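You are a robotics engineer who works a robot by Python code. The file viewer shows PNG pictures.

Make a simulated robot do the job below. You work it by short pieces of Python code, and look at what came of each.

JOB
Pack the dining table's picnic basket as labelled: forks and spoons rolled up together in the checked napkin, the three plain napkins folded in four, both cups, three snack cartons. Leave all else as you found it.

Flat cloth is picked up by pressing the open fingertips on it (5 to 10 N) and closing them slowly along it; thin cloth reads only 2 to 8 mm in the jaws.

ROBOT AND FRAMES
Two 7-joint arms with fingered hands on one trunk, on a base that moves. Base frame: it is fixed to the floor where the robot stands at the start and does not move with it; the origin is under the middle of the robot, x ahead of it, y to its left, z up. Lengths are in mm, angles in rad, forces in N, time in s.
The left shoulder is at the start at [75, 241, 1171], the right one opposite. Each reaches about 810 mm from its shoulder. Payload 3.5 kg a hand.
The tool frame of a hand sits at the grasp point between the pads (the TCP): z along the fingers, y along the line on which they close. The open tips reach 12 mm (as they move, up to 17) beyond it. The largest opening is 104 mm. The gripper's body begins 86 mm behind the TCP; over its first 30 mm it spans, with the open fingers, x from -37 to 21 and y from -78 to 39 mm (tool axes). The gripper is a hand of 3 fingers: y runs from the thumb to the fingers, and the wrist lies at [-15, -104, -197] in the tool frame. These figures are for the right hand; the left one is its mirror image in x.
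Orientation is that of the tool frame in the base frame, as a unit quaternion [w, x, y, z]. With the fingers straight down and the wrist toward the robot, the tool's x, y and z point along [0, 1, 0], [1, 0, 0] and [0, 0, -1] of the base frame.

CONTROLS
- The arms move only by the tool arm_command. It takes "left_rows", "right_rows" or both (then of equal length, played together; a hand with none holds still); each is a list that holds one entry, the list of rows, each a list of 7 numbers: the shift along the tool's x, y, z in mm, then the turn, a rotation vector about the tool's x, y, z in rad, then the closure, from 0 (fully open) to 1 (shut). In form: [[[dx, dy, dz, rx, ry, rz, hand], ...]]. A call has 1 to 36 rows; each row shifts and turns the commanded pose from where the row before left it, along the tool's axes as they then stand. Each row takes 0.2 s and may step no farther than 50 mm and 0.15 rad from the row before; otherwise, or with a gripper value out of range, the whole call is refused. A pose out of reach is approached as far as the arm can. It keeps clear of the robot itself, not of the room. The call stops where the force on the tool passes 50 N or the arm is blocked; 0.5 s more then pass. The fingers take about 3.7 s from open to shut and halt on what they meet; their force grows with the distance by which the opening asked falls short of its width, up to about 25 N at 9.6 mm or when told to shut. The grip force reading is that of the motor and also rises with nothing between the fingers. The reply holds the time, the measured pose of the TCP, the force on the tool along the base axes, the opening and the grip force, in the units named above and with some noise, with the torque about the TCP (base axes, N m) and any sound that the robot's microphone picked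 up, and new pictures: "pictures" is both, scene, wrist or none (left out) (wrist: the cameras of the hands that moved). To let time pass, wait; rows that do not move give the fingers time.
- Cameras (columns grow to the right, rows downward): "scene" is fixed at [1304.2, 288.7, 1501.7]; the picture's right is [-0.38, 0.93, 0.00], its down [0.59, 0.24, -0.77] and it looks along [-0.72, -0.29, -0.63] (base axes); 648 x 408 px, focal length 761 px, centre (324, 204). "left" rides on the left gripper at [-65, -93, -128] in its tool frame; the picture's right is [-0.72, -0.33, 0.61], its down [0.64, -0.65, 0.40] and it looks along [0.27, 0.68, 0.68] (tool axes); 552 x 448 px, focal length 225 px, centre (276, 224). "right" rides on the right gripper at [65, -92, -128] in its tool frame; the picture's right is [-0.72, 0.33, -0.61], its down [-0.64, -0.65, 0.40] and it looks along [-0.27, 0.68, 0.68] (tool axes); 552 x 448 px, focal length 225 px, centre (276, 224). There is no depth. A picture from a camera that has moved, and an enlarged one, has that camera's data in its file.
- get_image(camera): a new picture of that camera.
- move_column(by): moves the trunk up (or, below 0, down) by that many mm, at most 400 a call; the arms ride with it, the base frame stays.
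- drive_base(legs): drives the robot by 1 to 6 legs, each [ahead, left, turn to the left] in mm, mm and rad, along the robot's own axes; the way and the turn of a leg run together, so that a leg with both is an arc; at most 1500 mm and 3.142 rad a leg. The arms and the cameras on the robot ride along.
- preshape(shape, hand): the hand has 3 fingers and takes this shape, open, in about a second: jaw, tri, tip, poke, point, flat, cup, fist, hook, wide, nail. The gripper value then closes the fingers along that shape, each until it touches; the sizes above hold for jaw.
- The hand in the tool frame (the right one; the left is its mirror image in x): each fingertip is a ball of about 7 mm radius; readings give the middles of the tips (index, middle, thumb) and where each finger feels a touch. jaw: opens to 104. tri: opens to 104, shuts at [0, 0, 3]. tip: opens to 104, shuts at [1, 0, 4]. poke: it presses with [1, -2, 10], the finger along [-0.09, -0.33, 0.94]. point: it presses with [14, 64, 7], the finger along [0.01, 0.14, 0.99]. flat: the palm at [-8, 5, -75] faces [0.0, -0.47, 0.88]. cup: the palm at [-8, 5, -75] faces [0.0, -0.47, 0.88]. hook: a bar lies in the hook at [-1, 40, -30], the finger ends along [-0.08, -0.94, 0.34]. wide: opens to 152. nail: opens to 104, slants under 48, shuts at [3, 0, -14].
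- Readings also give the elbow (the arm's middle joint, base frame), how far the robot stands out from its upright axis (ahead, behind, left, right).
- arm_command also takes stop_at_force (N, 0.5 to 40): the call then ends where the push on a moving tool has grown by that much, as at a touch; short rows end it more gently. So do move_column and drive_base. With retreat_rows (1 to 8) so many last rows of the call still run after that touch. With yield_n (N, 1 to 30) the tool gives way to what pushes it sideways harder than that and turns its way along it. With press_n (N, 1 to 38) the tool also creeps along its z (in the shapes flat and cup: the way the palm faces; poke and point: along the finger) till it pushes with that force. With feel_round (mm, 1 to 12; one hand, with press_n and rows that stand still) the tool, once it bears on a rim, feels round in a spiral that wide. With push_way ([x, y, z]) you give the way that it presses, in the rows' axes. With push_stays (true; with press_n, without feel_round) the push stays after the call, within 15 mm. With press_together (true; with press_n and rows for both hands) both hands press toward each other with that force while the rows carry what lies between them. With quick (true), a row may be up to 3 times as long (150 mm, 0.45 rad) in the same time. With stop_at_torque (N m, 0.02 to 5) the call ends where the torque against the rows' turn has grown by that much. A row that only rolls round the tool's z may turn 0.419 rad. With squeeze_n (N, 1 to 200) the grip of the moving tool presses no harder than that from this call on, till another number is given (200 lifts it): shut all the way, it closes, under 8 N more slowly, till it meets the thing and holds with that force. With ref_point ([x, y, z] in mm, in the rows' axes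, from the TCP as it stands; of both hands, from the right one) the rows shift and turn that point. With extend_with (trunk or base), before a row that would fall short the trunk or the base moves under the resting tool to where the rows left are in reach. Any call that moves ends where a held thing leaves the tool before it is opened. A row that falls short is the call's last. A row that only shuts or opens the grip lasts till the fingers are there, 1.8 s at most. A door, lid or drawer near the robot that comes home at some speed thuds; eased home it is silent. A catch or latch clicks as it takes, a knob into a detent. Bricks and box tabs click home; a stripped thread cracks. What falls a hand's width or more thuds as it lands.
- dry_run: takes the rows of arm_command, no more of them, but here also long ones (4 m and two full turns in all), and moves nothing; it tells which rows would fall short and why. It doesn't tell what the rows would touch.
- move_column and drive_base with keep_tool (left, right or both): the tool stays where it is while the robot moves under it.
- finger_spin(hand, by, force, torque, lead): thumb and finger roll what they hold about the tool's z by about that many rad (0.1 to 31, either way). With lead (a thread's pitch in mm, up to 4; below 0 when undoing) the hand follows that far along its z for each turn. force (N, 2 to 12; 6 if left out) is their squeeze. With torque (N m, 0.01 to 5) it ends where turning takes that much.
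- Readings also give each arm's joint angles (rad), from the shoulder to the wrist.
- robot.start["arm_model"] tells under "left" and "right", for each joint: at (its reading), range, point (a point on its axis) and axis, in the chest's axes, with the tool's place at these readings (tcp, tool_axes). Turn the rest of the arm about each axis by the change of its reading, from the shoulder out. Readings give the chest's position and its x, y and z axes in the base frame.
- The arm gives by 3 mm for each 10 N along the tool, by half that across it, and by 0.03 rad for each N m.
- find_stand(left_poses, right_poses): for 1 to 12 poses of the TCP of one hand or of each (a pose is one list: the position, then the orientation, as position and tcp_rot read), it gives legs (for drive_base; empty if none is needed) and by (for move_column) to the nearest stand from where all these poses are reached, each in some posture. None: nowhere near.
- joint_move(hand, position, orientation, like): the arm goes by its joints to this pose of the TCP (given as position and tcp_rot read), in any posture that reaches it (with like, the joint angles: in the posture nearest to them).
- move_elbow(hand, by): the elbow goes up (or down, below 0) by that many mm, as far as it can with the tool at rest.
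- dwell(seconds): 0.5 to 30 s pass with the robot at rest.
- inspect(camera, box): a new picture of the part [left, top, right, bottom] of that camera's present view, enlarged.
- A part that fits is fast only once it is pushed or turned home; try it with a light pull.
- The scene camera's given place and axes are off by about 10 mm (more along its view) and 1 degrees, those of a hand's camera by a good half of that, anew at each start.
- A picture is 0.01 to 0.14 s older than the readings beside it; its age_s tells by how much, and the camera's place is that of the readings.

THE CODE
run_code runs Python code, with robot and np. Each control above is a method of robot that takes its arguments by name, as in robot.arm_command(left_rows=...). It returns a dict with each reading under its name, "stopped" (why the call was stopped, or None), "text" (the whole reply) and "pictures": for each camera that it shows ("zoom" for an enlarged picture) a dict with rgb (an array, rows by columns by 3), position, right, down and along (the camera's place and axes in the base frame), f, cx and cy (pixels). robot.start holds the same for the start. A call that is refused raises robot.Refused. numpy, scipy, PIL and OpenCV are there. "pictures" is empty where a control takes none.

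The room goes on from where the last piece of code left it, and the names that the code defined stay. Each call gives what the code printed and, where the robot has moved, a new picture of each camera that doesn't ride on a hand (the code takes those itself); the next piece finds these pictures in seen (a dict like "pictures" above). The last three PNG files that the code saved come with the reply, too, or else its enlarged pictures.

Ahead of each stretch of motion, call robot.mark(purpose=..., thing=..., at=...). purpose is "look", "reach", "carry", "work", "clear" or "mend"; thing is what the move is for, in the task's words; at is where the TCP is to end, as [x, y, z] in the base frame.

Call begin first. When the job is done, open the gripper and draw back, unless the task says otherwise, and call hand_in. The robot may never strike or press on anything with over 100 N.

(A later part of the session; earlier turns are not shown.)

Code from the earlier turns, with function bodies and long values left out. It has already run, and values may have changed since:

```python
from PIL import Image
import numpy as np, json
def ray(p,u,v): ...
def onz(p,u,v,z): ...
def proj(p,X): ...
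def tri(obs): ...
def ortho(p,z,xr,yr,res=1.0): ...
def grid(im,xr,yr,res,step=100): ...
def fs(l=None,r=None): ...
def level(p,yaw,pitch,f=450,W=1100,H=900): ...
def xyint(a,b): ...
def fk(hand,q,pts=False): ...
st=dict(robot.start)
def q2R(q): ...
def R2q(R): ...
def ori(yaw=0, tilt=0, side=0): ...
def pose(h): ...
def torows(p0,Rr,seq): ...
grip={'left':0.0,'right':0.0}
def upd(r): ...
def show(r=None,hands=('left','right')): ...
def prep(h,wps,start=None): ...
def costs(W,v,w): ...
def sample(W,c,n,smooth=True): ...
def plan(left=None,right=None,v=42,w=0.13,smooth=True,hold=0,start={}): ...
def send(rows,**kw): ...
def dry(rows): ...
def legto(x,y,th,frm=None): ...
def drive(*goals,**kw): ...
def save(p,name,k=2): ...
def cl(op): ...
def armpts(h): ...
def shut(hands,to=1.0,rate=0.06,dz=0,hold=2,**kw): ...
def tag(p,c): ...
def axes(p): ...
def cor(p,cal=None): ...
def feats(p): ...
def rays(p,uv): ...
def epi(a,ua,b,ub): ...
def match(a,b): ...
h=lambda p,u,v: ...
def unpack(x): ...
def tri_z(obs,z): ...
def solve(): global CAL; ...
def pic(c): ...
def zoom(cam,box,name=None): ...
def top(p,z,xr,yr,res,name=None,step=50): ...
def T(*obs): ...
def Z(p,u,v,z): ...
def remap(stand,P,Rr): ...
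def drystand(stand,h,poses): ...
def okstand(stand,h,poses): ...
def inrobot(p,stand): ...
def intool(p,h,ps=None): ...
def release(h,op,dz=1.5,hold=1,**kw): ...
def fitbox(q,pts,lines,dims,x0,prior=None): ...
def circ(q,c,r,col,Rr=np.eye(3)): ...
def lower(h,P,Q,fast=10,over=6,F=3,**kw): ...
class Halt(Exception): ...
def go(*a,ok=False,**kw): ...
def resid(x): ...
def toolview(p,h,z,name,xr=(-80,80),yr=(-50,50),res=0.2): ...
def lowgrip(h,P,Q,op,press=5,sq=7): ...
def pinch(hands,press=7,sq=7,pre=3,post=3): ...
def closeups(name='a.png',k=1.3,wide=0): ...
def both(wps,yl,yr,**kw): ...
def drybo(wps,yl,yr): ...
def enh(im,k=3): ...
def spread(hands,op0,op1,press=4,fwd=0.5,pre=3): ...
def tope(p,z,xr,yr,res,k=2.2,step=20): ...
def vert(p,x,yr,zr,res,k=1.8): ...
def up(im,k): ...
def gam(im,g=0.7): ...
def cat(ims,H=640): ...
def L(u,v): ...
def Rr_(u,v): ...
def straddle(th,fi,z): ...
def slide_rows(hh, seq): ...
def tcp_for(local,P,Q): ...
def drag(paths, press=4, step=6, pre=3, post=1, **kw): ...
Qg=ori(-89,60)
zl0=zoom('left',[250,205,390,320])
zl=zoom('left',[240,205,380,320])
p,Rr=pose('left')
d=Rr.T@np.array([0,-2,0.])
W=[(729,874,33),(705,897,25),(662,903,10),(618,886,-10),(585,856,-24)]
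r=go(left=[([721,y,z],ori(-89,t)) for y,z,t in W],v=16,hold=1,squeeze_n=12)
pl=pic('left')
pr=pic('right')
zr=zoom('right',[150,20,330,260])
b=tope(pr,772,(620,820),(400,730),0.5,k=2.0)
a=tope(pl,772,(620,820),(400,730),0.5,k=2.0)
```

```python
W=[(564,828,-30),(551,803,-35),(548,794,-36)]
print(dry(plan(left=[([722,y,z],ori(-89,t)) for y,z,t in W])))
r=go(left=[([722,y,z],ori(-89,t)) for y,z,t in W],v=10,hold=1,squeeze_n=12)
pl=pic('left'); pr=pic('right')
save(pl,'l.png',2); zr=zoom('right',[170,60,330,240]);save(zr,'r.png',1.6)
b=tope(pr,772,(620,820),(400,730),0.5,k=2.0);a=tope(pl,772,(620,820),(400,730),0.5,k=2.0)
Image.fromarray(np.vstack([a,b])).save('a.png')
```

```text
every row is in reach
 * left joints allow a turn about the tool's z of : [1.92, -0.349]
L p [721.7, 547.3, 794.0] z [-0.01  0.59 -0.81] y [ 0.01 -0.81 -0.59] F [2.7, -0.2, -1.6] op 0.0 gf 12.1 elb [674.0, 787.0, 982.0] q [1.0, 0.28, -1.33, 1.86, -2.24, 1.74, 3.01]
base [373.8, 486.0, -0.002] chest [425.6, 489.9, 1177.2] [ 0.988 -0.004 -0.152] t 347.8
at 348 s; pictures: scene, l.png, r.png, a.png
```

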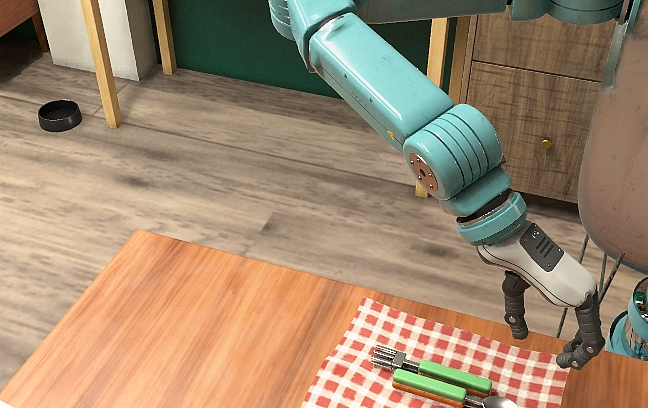

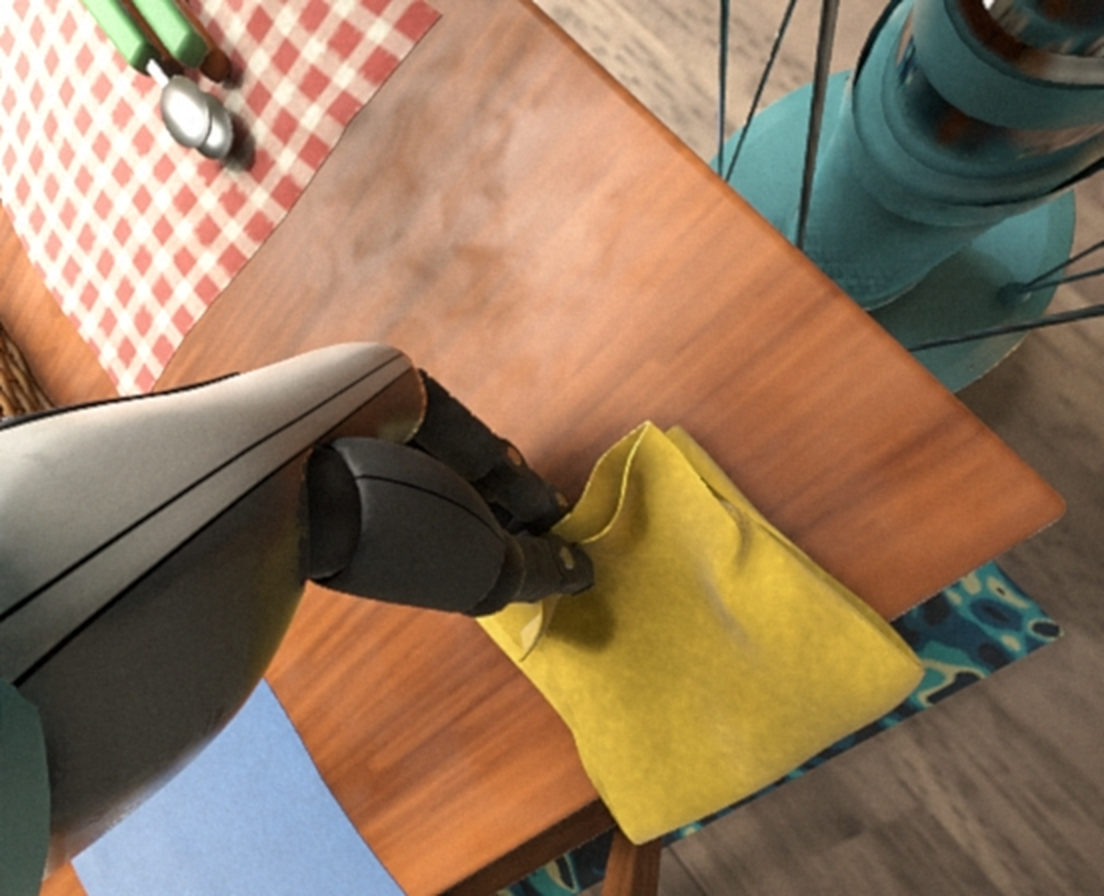

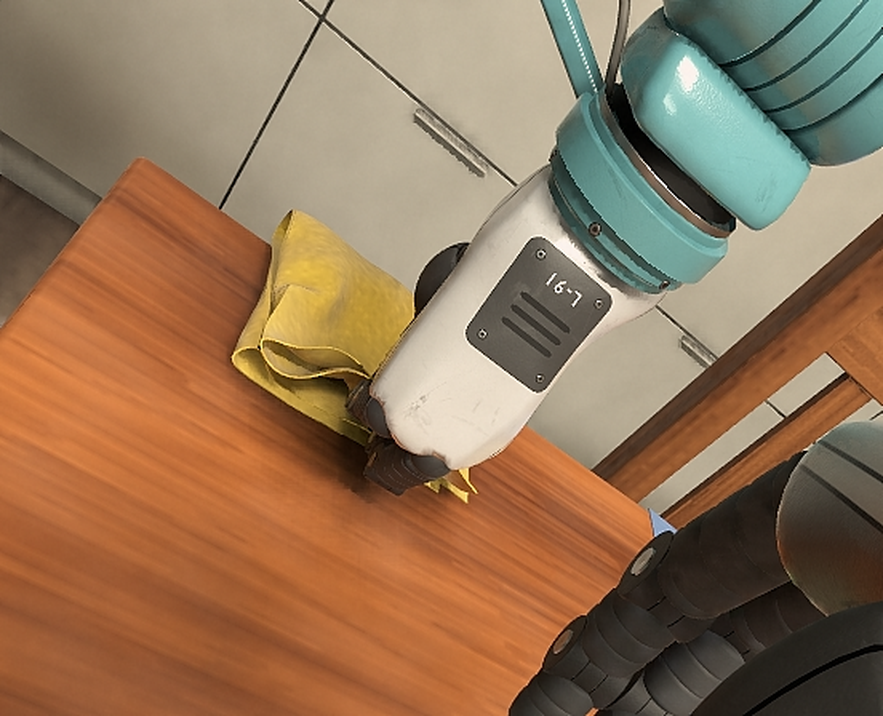

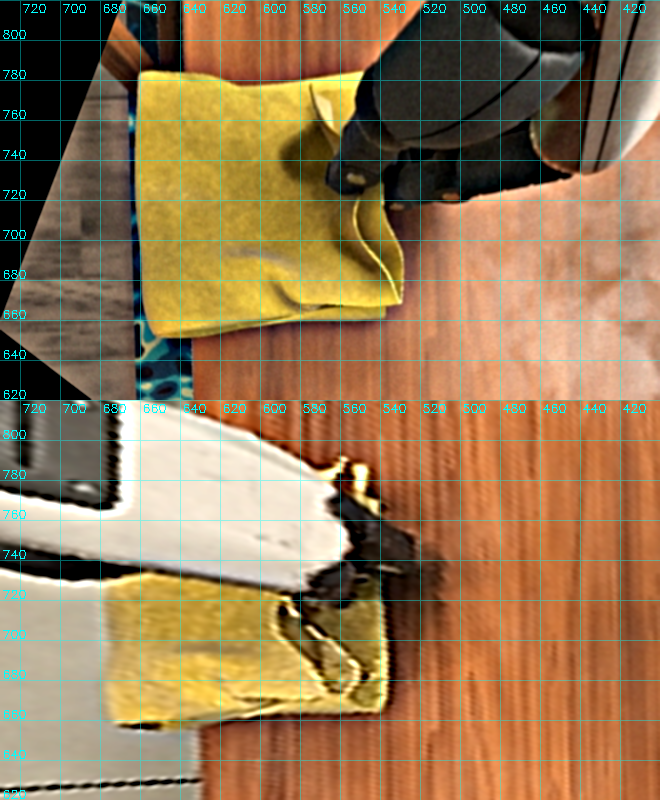

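```python
robot.mark(purpose='clear',thing='yellow napkin',at=[722,520,830])
r=go(left=[([722,542,793],ori(-89,-36))],v=6,squeeze_n=12)
r=release('left',16,dz=3,hold=0)
r=go(left=[([722,520,797],ori(-89,-36),cl(18)),([722,520,840],ori(-89,-25),cl(24)),([722,600,880],ori(-89,5),cl(30))],v=16,hold=1)
pl=pic('left'); pr=pic('right')
save(pl,'l.png',2); zr=zoom('right',[190,80,310,210]);save(zr,'r.png',1.6)
b=tope(pr,772,(620,820),(400,730),0.5,k=2.0);a=tope(pl,775,(620,820),(400,730),0.5,k=2.0)
Image.fromarray(np.vstack([a,b])).save('a.png')
```

```text
* left joints allow a turn about the tool's z of : [1.92, -0.349]
L p [722.6, 542.0, 793.5] z [-0.01  0.59 -0.81] y [ 0.01 -0.81 -0.59] F [2.6, 0.2, -1.7] op 0.0 gf 12.8 elb [675.0, 781.0, 982.0] q [1.0, 0.26, -1.33, 1.83, -2.24, 1.74, 3.01]
base [373.8, 486.0, -0.002] chest [425.5, 489.9, 1177.2] [ 0.988 -0.004 -0.152] t 348.5
 * left joints allow a turn about the tool's z of : [1.92, -0.349]
L p [722.5, 542.2, 796.2] z [-0.01  0.59 -0.81] y [ 0.01 -0.81 -0.59] F [2.4, -0.2, -2.0] op 7.5 gf 0.2 elb [676.0, 781.0, 983.0] q [1.0, 0.26, -1.32, 1.84, -2.23, 1.74, 3.01]
base [373.8, 486.0, -0.002] chest [425.6, 489.9, 1177.2] [ 0.988 -0.004 -0.152] t 349.2
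 * left joints allow a turn about the tool's z of : [4.363, -0.698]
L p [721.4, 600.3, 880.6] z [ 0.   -0.09 -1.  ] y [ 0.02 -1.    0.09] F [1.2, -1.6, -0.2] op 29.2 gf 0.0 elb [575.0, 939.0, 996.0] q [0.68, 0.83, -0.74, 2.23, -1.76, 1.25, 2.62]
base [373.8, 486.0, -0.002] chest [425.6, 489.9, 1177.0] [ 0.988 -0.004 -0.152] t 352.1
at 352 s; pictures: scene, l.png, r.png, a.png
```

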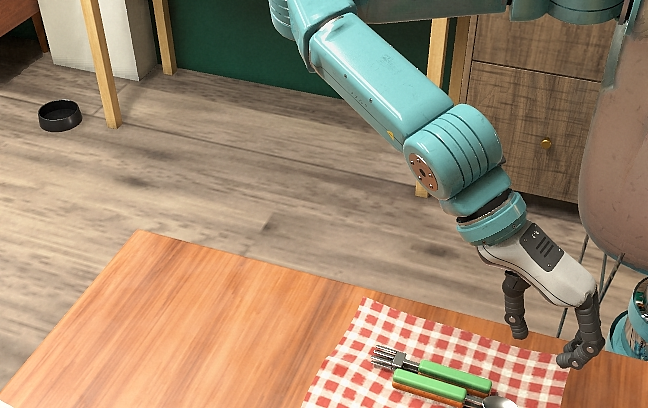

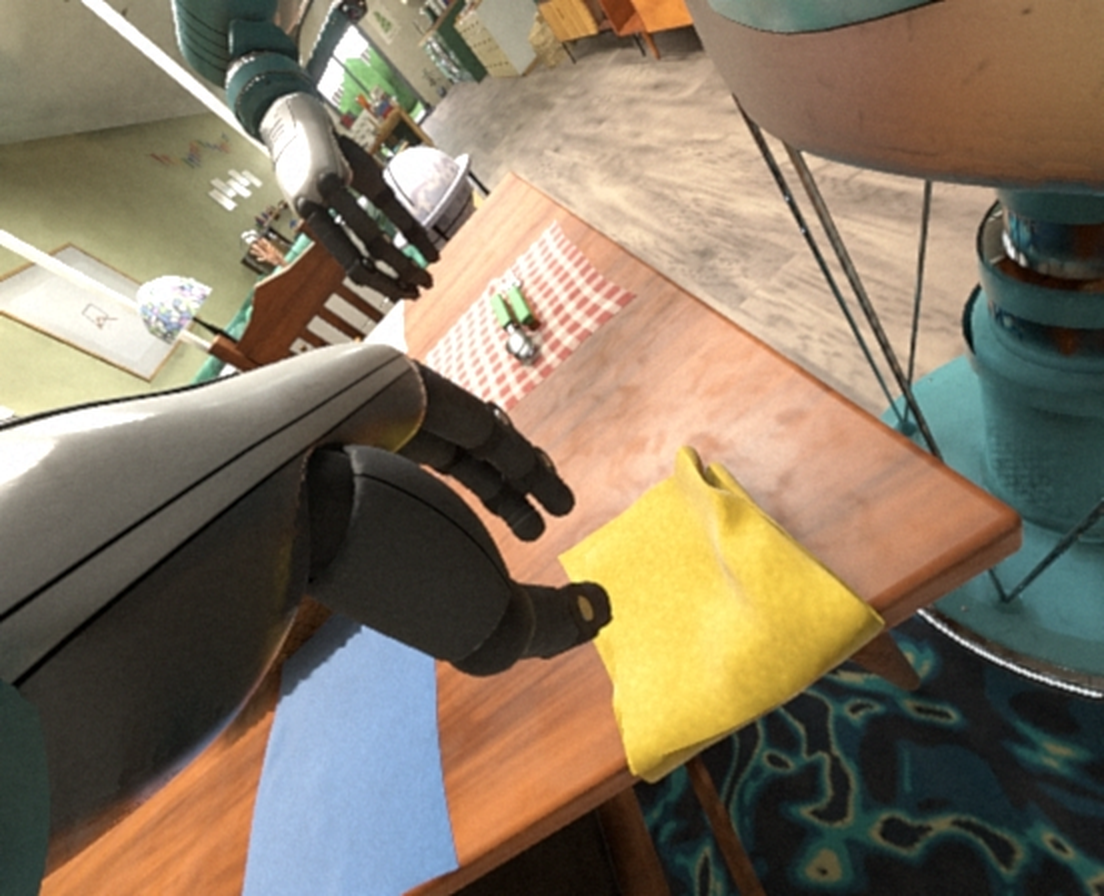

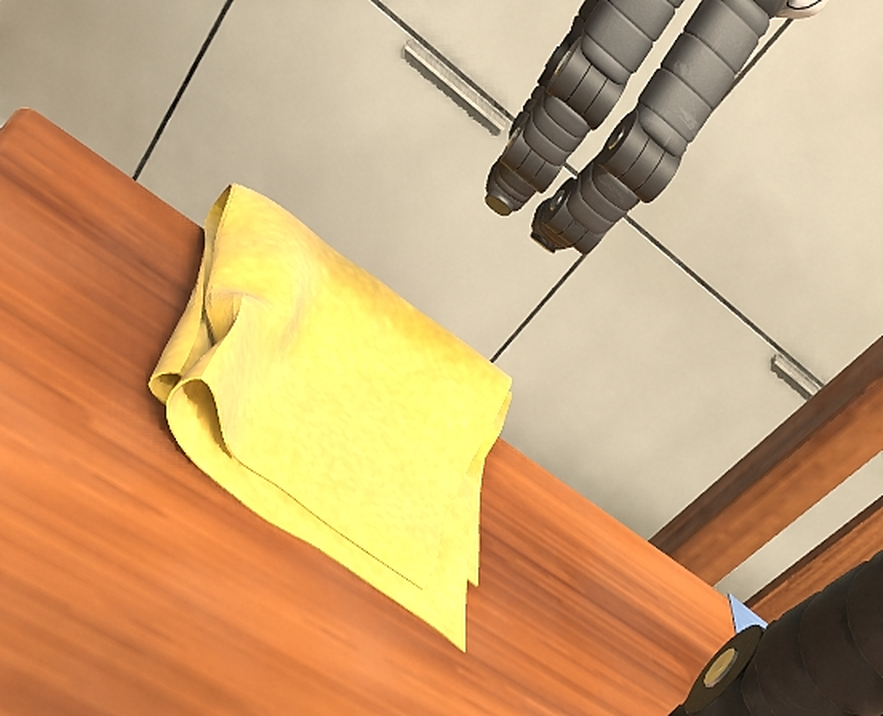

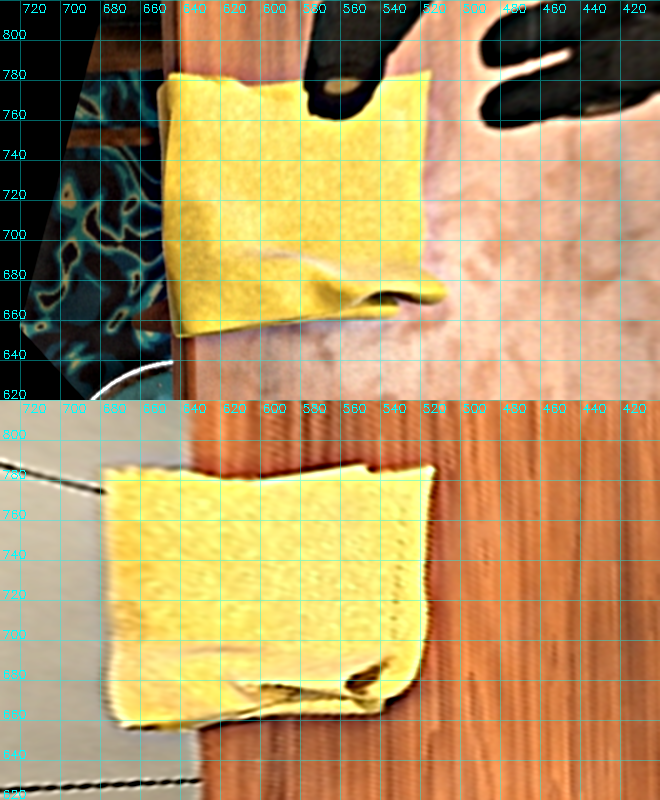

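```python
robot.mark(purpose='reach',thing='yellow napkin',at=[720,648,778])
r=go(left=[([720,685,845],ori(-89,35),cl(38)),([720,685,805],ori(-89,55),cl(42)),([720,672,787],Qg,cl(42))],v=24,hold=1)
pl=pic('left'); pr=pic('right')
zl=zoom('left',[240,190,390,320]);zr=zoom('right',[190,80,300,180])
Image.fromarray(up(gam(zl['rgb'],0.7),1.7)).save('l.png');save(zr,'r.png',1.6)
p,Rr=pose('left');print([(p+Rr@np.array(t)).round(1) for t in st['left_fingertips']])
```

```text
* left joints allow a turn about the tool's z of : [6.283, -5.061]
L p [719.6, 671.5, 786.3] z [ 0.02 -0.87 -0.5 ] y [ 0.01 -0.5   0.87] F [-2.7, -5.8, 4.6] op 41.1 gf 0.1 elb [486.0, 905.0, 929.0] q [0.2, 0.65, -0.39, 1.26, -0.71, 1.5, 1.13]
base [373.8, 486.0, -0.002] chest [425.6, 489.9, 1177.0] [ 0.988 -0.004 -0.152] t 354.7
[array([713.6, 653.4, 808.9]), array([731.7, 654.4, 808.6]), array([719.7, 682.6, 760.7])]
at 355 s; pictures: scene, l.png, r.png
```

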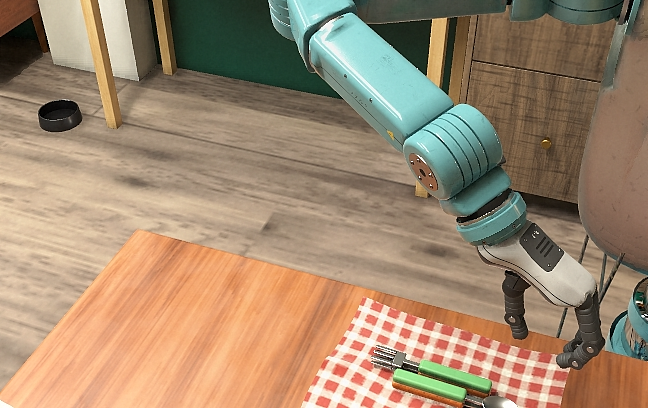

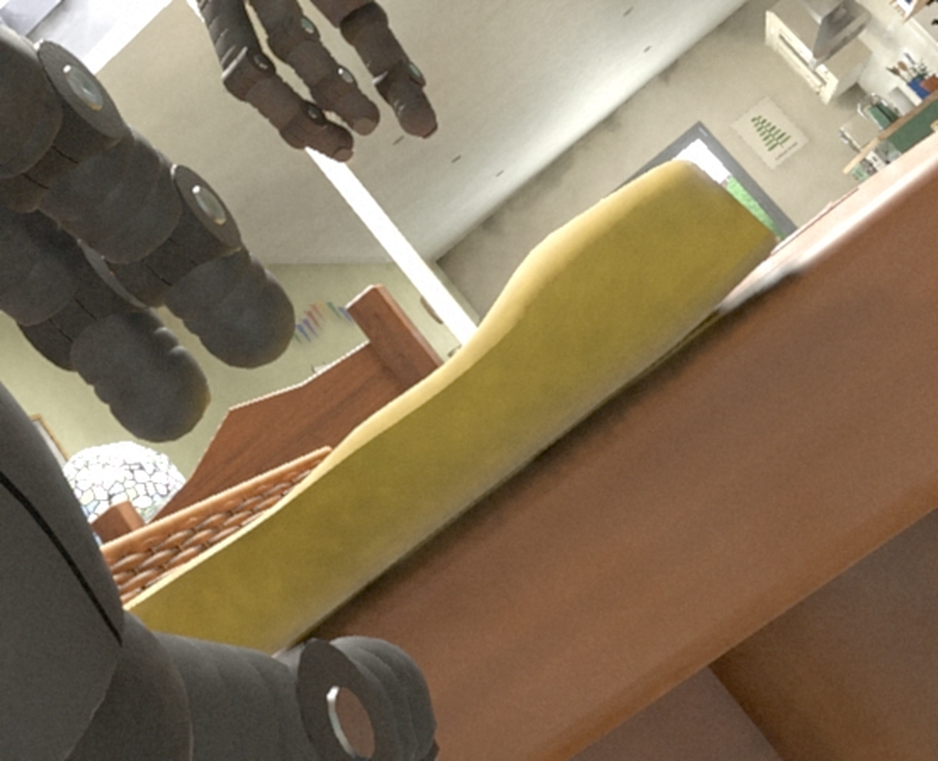

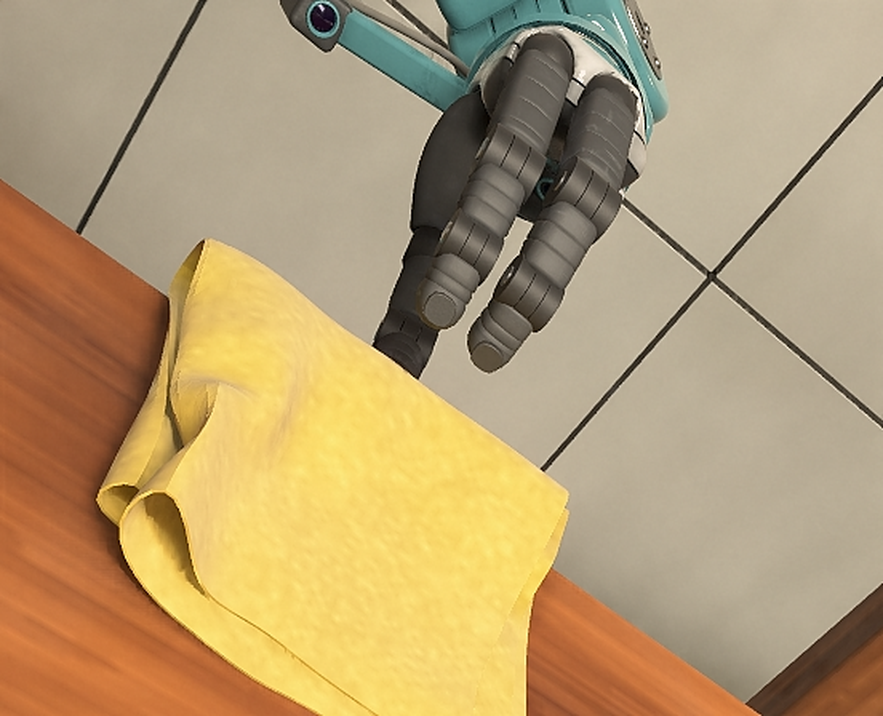

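```python
print('top near',T((zl,685/1.7,160/1.7),(zr,207/1.6,240/1.6)))
print('foot near',T((zl,776/1.7,240/1.7),(zr,169/1.6,285/1.6)))
def onY(p,u,v,y):
    p=cor(p);d=p['along']+p['right']*(u-p['cx'])/p['f']+p['down']*(v-p['cy'])/p['f'];t=(y-p['position'][1])/d[1];return (p['position']+t*d).round(1)
def onX(p,u,v,x):
    p=cor(p);d=p['along']+p['right']*(u-p['cx'])/p['f']+p['down']*(v-p['cy'])/p['f'];t=(x-p['position'][0])/d[0];return (p['position']+t*d).round(1)
for uv in [(400,430),(470,495),(300,495),(310,635)]: print(uv,onY(zl,uv[0]/1.7,uv[1]/1.7,650))
for z in (783,788,792): print(z,Z(zr,400/1.6,364/1.6,z),Z(zr,567/1.6,493/1.6,z))
print('edge',Z(zr,80/1.6,234/1.6,768),Z(zr,750/1.6,710/1.6,768))
```

```text
top near (array([655.7, 635.4, 790.3]), [1.1, 1.1])
foot near (array([653.7, 632. , 774.6]), [0.8, 0.8])
(400, 430) [705.8 650.  785.2]
(470, 495) [703.6 650.  772.8]
(300, 495) [723.3 650.  786.9]
(310, 635) [734.5 650.  771.1]
783 [717.  658.1 783. ] [778.5 657.2 783. ]
788 [715.7 649.2 788. ] [776.  648.4 788. ]
792 [714.6 642.2 792. ] [773.9 641.3 792. ]
edge [630.2 637.1 768. ] [868.9 642.8 768. ]
at 355 s; pictures: none, as the robot has not moved
```

```python
r=go(left=[([718,656,788],Qg,cl(28)),([717,645,783],Qg,cl(22))],v=8,hold=1)
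zl1=zoom('left',[240,190,390,320])
r=send({'left':[[0,0,0,0,0,0,1.0]]*2},squeeze_n=12);show(r,['left']);print(st['left_fingertips'])
zl2=zoom('left',[240,190,390,320])
robot.mark(purpose='carry',thing='yellow napkin',at=[1110,302,792])
r=go(left=[([717,650,815],ori(-89,48)),([717,645,850],ori(-89,35))],v=12,hold=1,squeeze_n=12)
pl=pic('left'); pr=pic('right')
Image.fromarray(cat([gam(zl1['rgb'],0.7),gam(zl2['rgb'],0.7)],560)).save('a.png')
save(pl,'l.png',2); zr=zoom('right',[180,50,320,200]);save(zr,'r.png',1.6)
```

```text
* left joints allow a turn about the tool's z of : [6.283, -5.061]
L p [717.5, 645.0, 783.0] z [ 0.02 -0.87 -0.5 ] y [ 0.01 -0.5   0.87] F [-2.4, -5.7, 4.1] op 20.4 gf 0.0 elb [483.0, 896.0, 923.0] q [0.19, 0.62, -0.41, 1.31, -0.74, 1.44, 1.13]
base [373.8, 486.0, -0.002] chest [425.6, 489.9, 1177.0] [ 0.988 -0.004 -0.152] t 356.5
 * left_mean force : [-2.31, -4.74, 4.29]
 * left_touch : [None, None, [-0.4, -8.6, 11.8]]
 * right_mean force : [0.39, -0.01, -0.49]
 * left joints allow a turn about the tool's z of : [6.283, -5.061]
L p [717.5, 645.9, 783.1] z [ 0.02 -0.87 -0.5 ] y [ 0.01 -0.5   0.87] F [-2.2, -3.9, 4.6] op 0.0 gf 11.7 elb [483.0, 897.0, 924.0] q [0.19, 0.62, -0.41, 1.31, -0.74, 1.44, 1.13]
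base [373.8, 486.0, -0.002] chest [425.6, 490.0, 1177.0] [ 0.988 -0.004 -0.152] t 358.3
[[-7.1, 5.6, 5.1], [12.7, 3.9, 5.2], [0.0, -10.4, 3.9]]
 * left joints allow a turn about the tool's z of : [3.665, -0.698]
L p [717.6, 644.3, 850.0] z [ 0.01 -0.58 -0.82] y [ 0.01 -0.82  0.58] F [-1.3, -2.9, 1.5] op 0.0 gf 11.8 elb [483.0, 970.0, 992.0] q [0.2, 0.96, -0.44, 1.93, -1.02, 1.0, 1.68]
base [373.8, 486.0, -0.002] chest [425.6, 489.9, 1177.1] [ 0.988 -0.004 -0.152] t 360.4
at 360 s; pictures: scene, a.png, l.png, r.png
```

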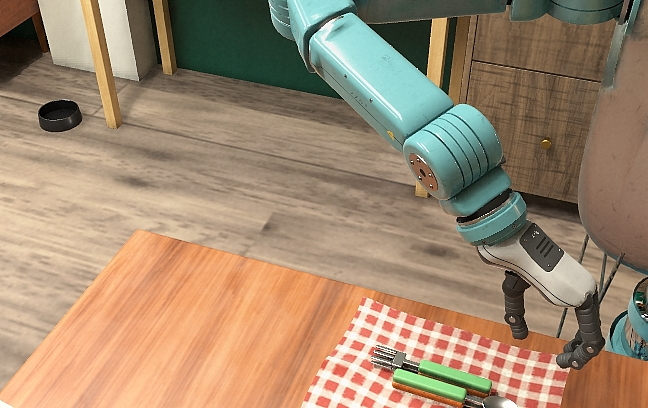

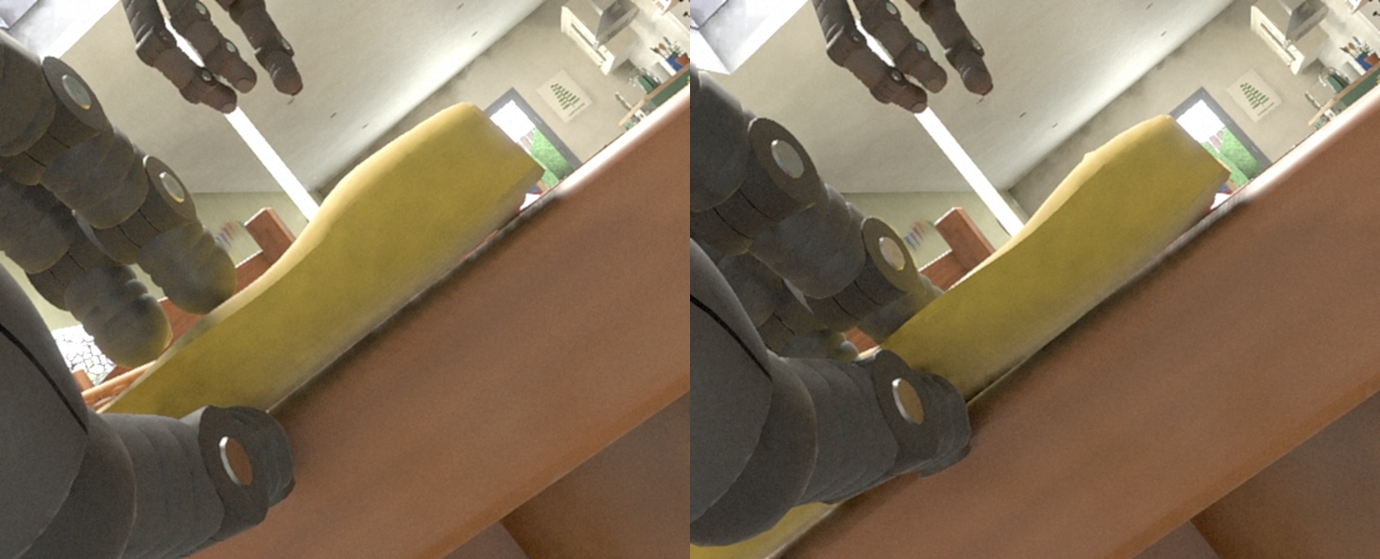

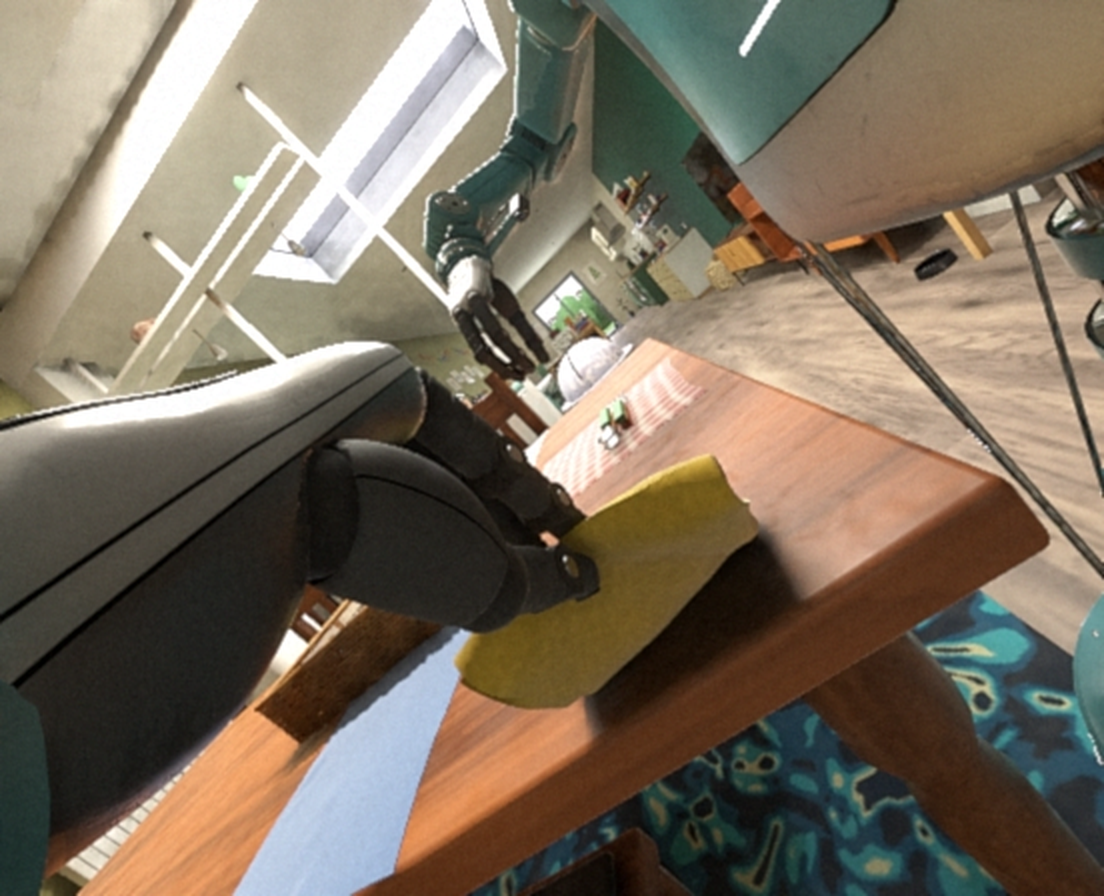

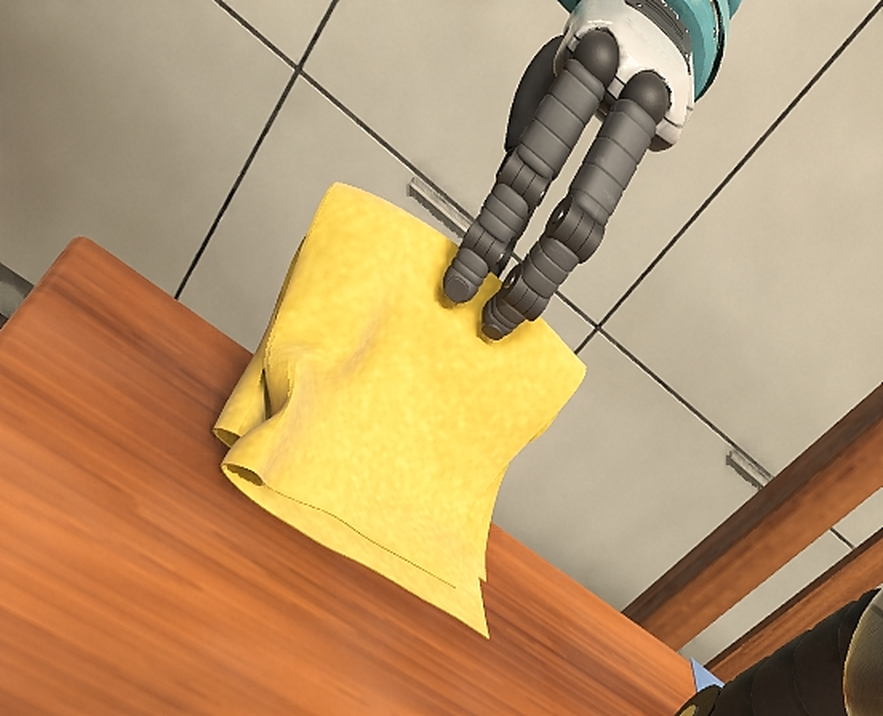

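```python
def basket_poses(x0,y0=303,tl=15):
    return [(np.array(P,float),ori(1.5,t)) for P,t in [([x0,y0,1000],tl),([x0,y0,915],tl),([x0-30,y0-1,875],tl),([x0-80,y0-2,822],tl),([x0-118,y0-3,790],tl)]]
for stand in [(374,486,-0.5),(395,450,-0.5),(410,400,-0.5),(420,400,-0.35),(425,340,-0.3),(430,300,-0.2),(430,260,0),(430,300,-0.4)]:
    out=[]
    for x0 in (1230,1200,1160):
        pre=[(np.array([stand[0]+450*np.cos(stand[2])-120*np.sin(stand[2]),stand[1]+450*np.sin(stand[2])+120*np.cos(stand[2]),1000]),ori(-40+np.degrees(stand[2]),10))]
        out.append(okstand(stand,'left',pre+basket_poses(x0)))
    print(stand,out)
```

```text
(374, 486, -0.5) [False, False, True]
(395, 450, -0.5) [False, True, True]
(410, 400, -0.5) [True, True, True]
(420, 400, -0.35) [False, True, True]
(425, 340, -0.3) [True, True, True]
(430, 300, -0.2) [True, True, True]
(430, 260, 0) [False, False, True]
(430, 300, -0.4) [True, True, True]
at 360 s; pictures: scene
```

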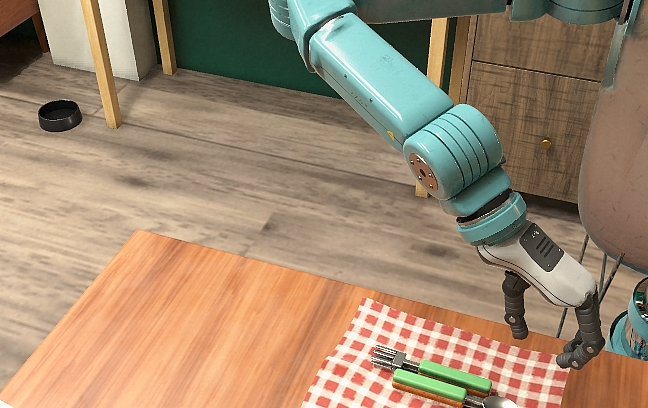

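```python
r=go(left=[([725,625,920],ori(-80,15)),([790,620,985],ori(-40,10)),([860,620,1000],ori(0,10))],v=30,w=0.11,squeeze_n=12)
zr=zoom('right',[150,0,380,170]);save(zr,'a.png',1.6)
r=drive((410,400,-0.5))
r=go(left=[([1080,305,1000],ori(-8,13)),([1222,303,985],ori(1.5,15))],v=30,hold=2,squeeze_n=12)
pl=pic('left'); pr=pic('right')
save(pl,'l.png',2); save(pr,'r.png',2)
```

```text
Traceback (most recent call last):
  File "code141", line 2, in <module>
    r=go(left=[([725,625,920],ori(-80,15)),([790,620,985],ori(-40,10)),([860,620,1000],ori(0,10))],v=30,w=0.11,squeeze_n=12)
  File "code64", line 8, in go
    r=_go(*a,**kw)
  File "code13", line 72, in go
    if 'fall short' in t: raise RuntimeError(t)
                          ^^^^^^^^^^^^^^^^^^^^^
RuntimeError: left hand would fall short: row 12, 14, 15, 16, 17, 18, 19 (row 12: joint 6, 7 at its end (1 is at the shoulder); short by 4.0 mm and 0.035 rad; another posture of the arm reaches the last pose; with extend_with the robot looks for a place from which the rows are in reach)
at 360 s; pictures: scene
```

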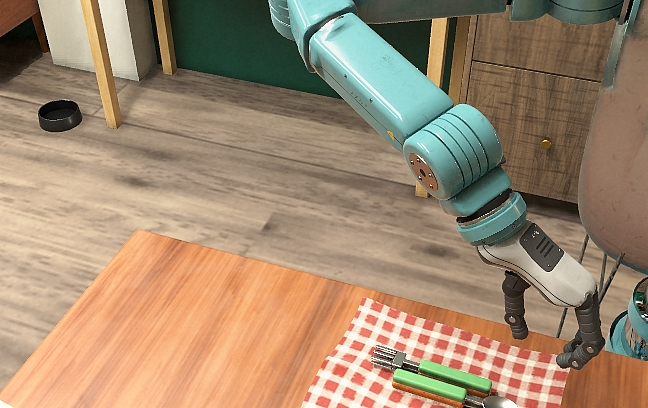

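```python
cands={
'a':[([740,630,920],ori(-75,30)),([820,630,985],ori(-40,28)),([900,630,1000],ori(0,20))],
'b':[([760,630,915],ori(-55,30)),([840,630,975],ori(-15,25)),([900,630,1000],ori(0,15))],
'c':[([740,630,920],ori(-85,30)),([820,630,985],ori(-75,25)),([880,630,1000],ori(-60,20))],
'd':[([780,630,915],ori(-45,35)),([860,630,975],ori(-5,30)),([920,630,1000],ori(10,20))]}
for k,W in cands.items(): print(k,dry(plan(left=W,v=30,w=0.11)))
print(st['left_joint angles'],[j['range'] for j in robot.start['arm_model']['left']['joints']] if 'joints' in robot.start['arm_model']['left'] else robot.start['arm_model']['left'].keys())
```

```text
a every row is in reach
b left hand would fall short: row 11, 13, 14, 15, 16, 17 (row 11: joint 4, 7 at its end (1 is at the shoulder); short by 7.0 mm and 0.052 rad; another posture of the arm reaches the last pose; with extend_with the robot looks for a place from which the rows are in reach)
c every row is in reach
d every row is in reach
[0.204, 0.958, -0.443, 1.932, -1.023, 1.004, 1.676] dict_keys(['at', 'range', 'point', 'axis', 'slides', 'tcp', 'tool_axes'])
at 360 s; pictures: scene
```

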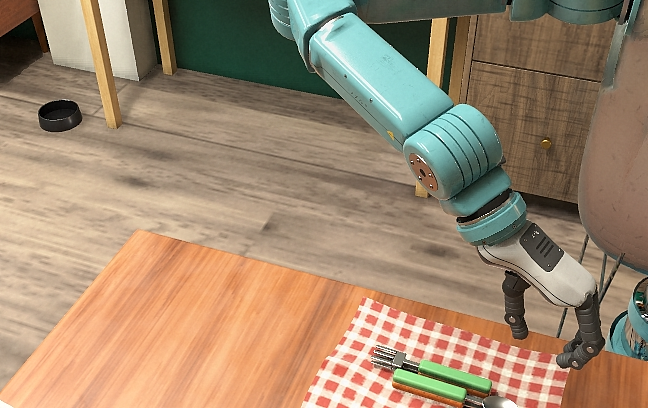

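```python
r=go(left=cands['a'],v=30,w=0.11,squeeze_n=12)
pr=pic('right');save(pr,'a.png',1.6)
r=drive((410,400,-0.5))
W=[([1080,305,1000],ori(-8,17)),([1222,303,985],ori(1.5,15))]
print(dry(plan(left=W+basket_poses(1222)[1:])))
r=go(left=W,v=30,hold=2,squeeze_n=12)
pl=pic('left'); pr=pic('right')
save(pl,'l.png',2); save(pr,'r.png',2)
```

```text
* left joints allow a turn about the tool's z of : [1.047, -1.571]
L p [900.4, 629.4, 998.9] z [ 0.34  0.   -0.94] y [ 0.94 -0.    0.34] F [2.3, -2.3, -0.9] op 0.0 gf 11.9 elb [685.0, 905.0, 1238.0] q [2.02, 0.71, -2.01, 2.25, 0.56, -1.33, 1.81]
base [373.8, 486.0, -0.0] chest [425.0, 489.9, 1180.4] [ 0.989 -0.004 -0.149] t 366.2
L p [937.3, 275.9, 999.4] z [ 0.3  -0.16 -0.94] y [ 0.83 -0.44  0.34] F [0.7, -3.4, -1.0] op 0.0 gf 11.9 elb [880.0, 619.0, 1238.0] q [2.02, 0.7, -2.01, 2.25, 0.56, -1.34, 1.81]
R p [639.9, 62.0, 909.8] z [ 0.06  0.06 -1.  ] y [0.69 0.72 0.09] F [-0.4, 0.1, -0.6] op 35.0 gf 0.1 elb [313.0, -141.0, 1152.0] q [1.5, 1.29, -1.64, 2.27, 1.66, -0.71, -0.48]
base [405.2, 407.2, -0.502] chest [452.7, 379.0, 1180.4] [ 0.868 -0.475 -0.149] t 368.5
every row is in reach
 * left_mean force : [1.27, -2.65, -1.22]
 * right_mean force : [0.47, -0.41, -0.31]
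 * left joints allow a turn about the tool's z of : [0.698, -0.349]
L p [1221.8, 301.6, 985.2] z [ 0.26  0.01 -0.97] y [0.97 0.02 0.26] F [1.1, -2.6, -1.1] op 0.0 gf 12.5 elb [883.0, 518.0, 1191.0] q [1.82, 0.39, -1.93, 0.86, 0.97, -0.98, 1.31]
base [405.3, 407.0, -0.502] chest [454.2, 377.6, 1175.4] [ 0.867 -0.475 -0.153] t 371.8
at 372 s; pictures: scene, a.png, l.png, r.png
```

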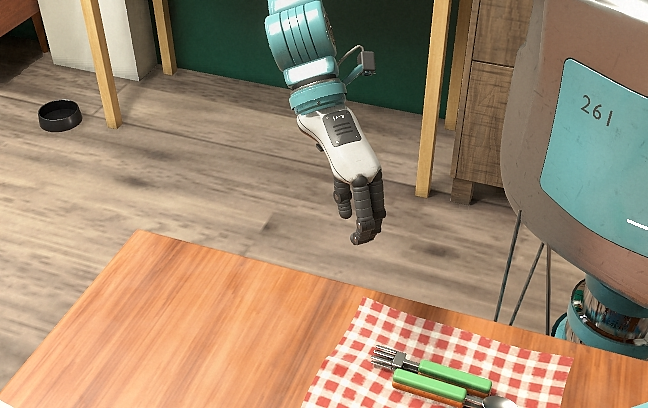

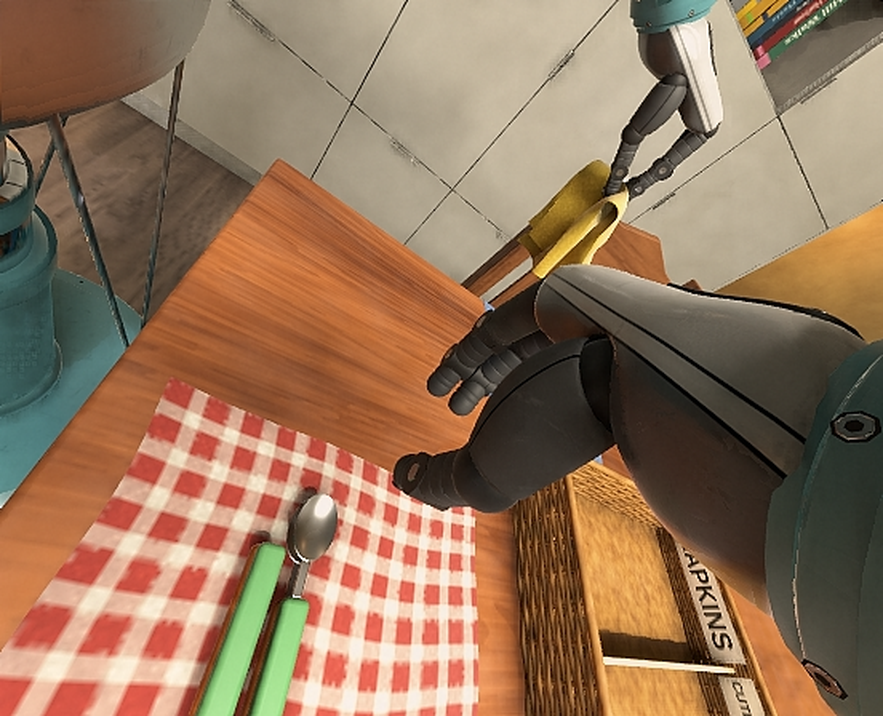

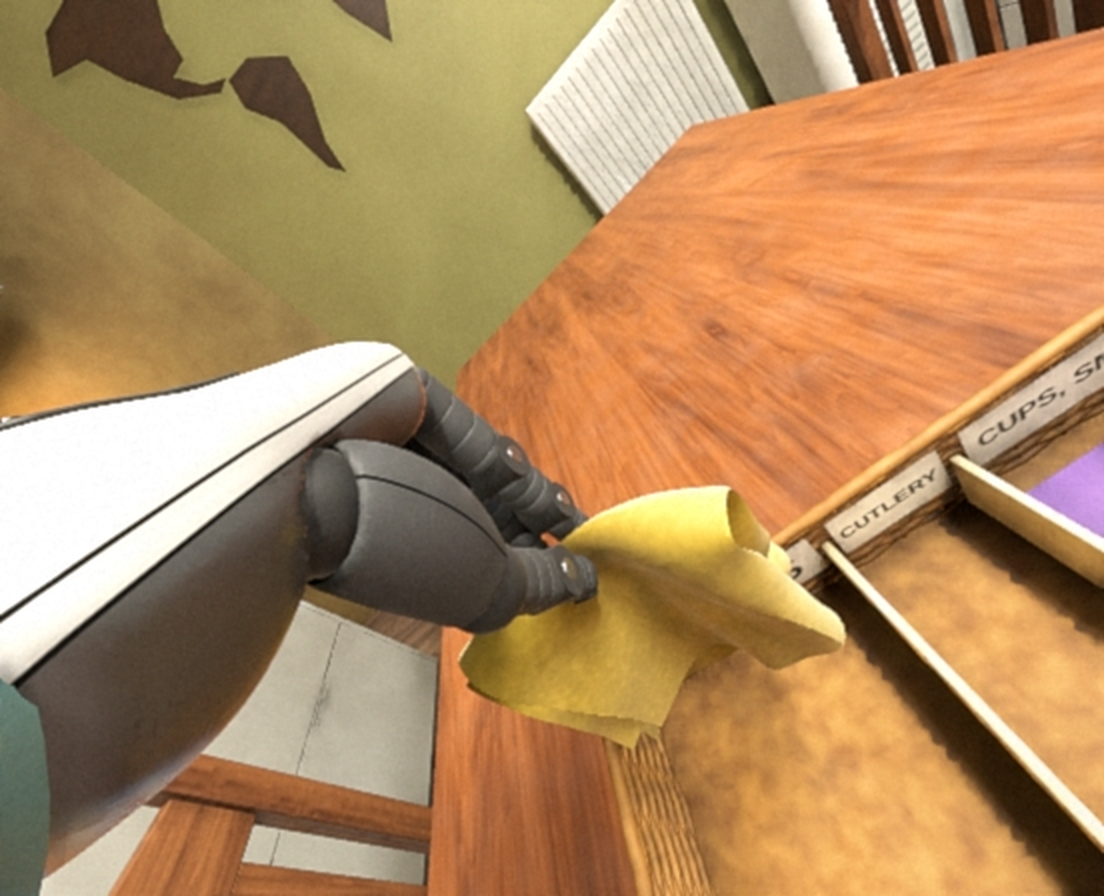

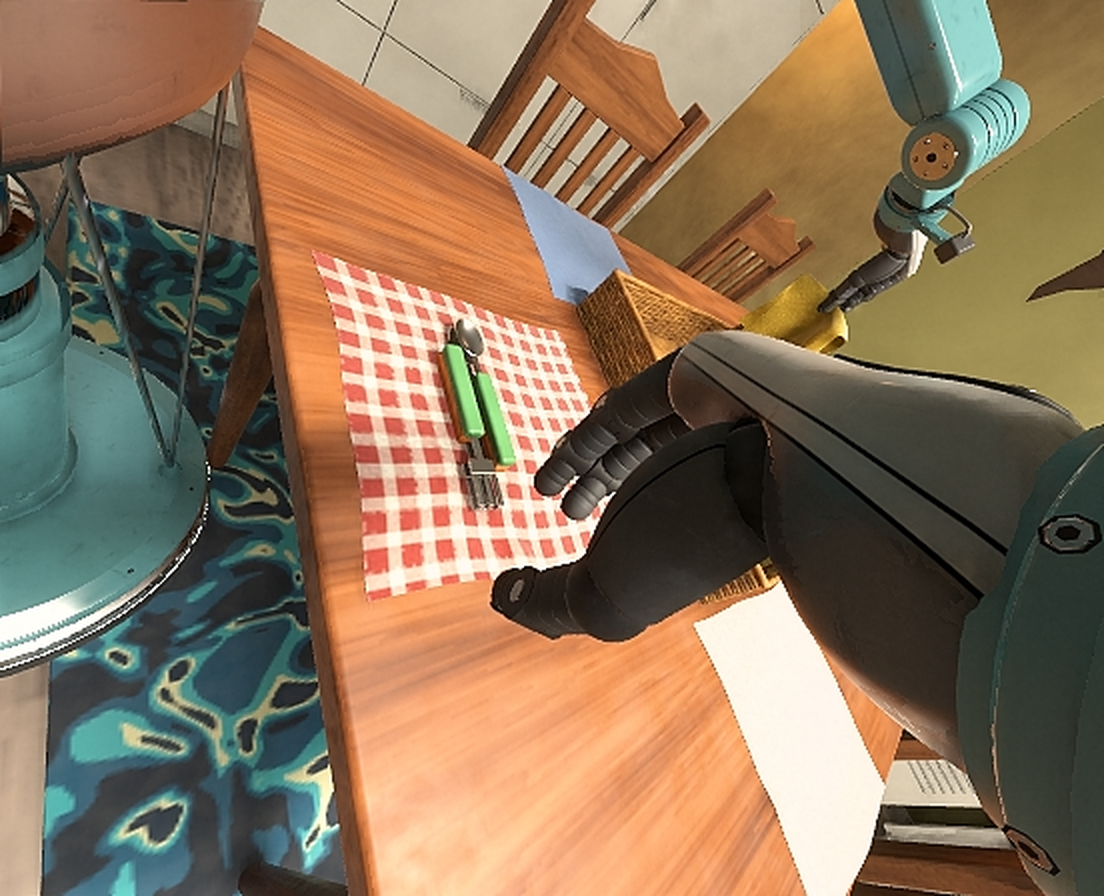

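```python
W=[([1228,305,925],15),([1215,305,893],17),([1185,304,862],19),([1150,303,830],20)]
r=go(left=[(P,ori(1.5,t)) for P,t in W],v=14,squeeze_n=12)
pl=pic('left');save(pl,'a.png',2)
print(r['stopped'])
```

```text
* left joints allow a turn about the tool's z of : [1.047, -0.873]
L p [1150.5, 303.1, 829.8] z [ 0.34  0.01 -0.94] y [0.94 0.03 0.34] F [1.7, -2.9, -1.6] op 0.0 gf 12.0 elb [883.0, 531.0, 1124.0] q [1.61, 0.42, -2.09, 1.18, 0.52, -1.06, 1.93]
base [405.3, 407.0, -0.502] chest [454.7, 377.4, 1173.4] [ 0.866 -0.475 -0.155] t 376.2
None
at 376 s; pictures: scene, a.png
```

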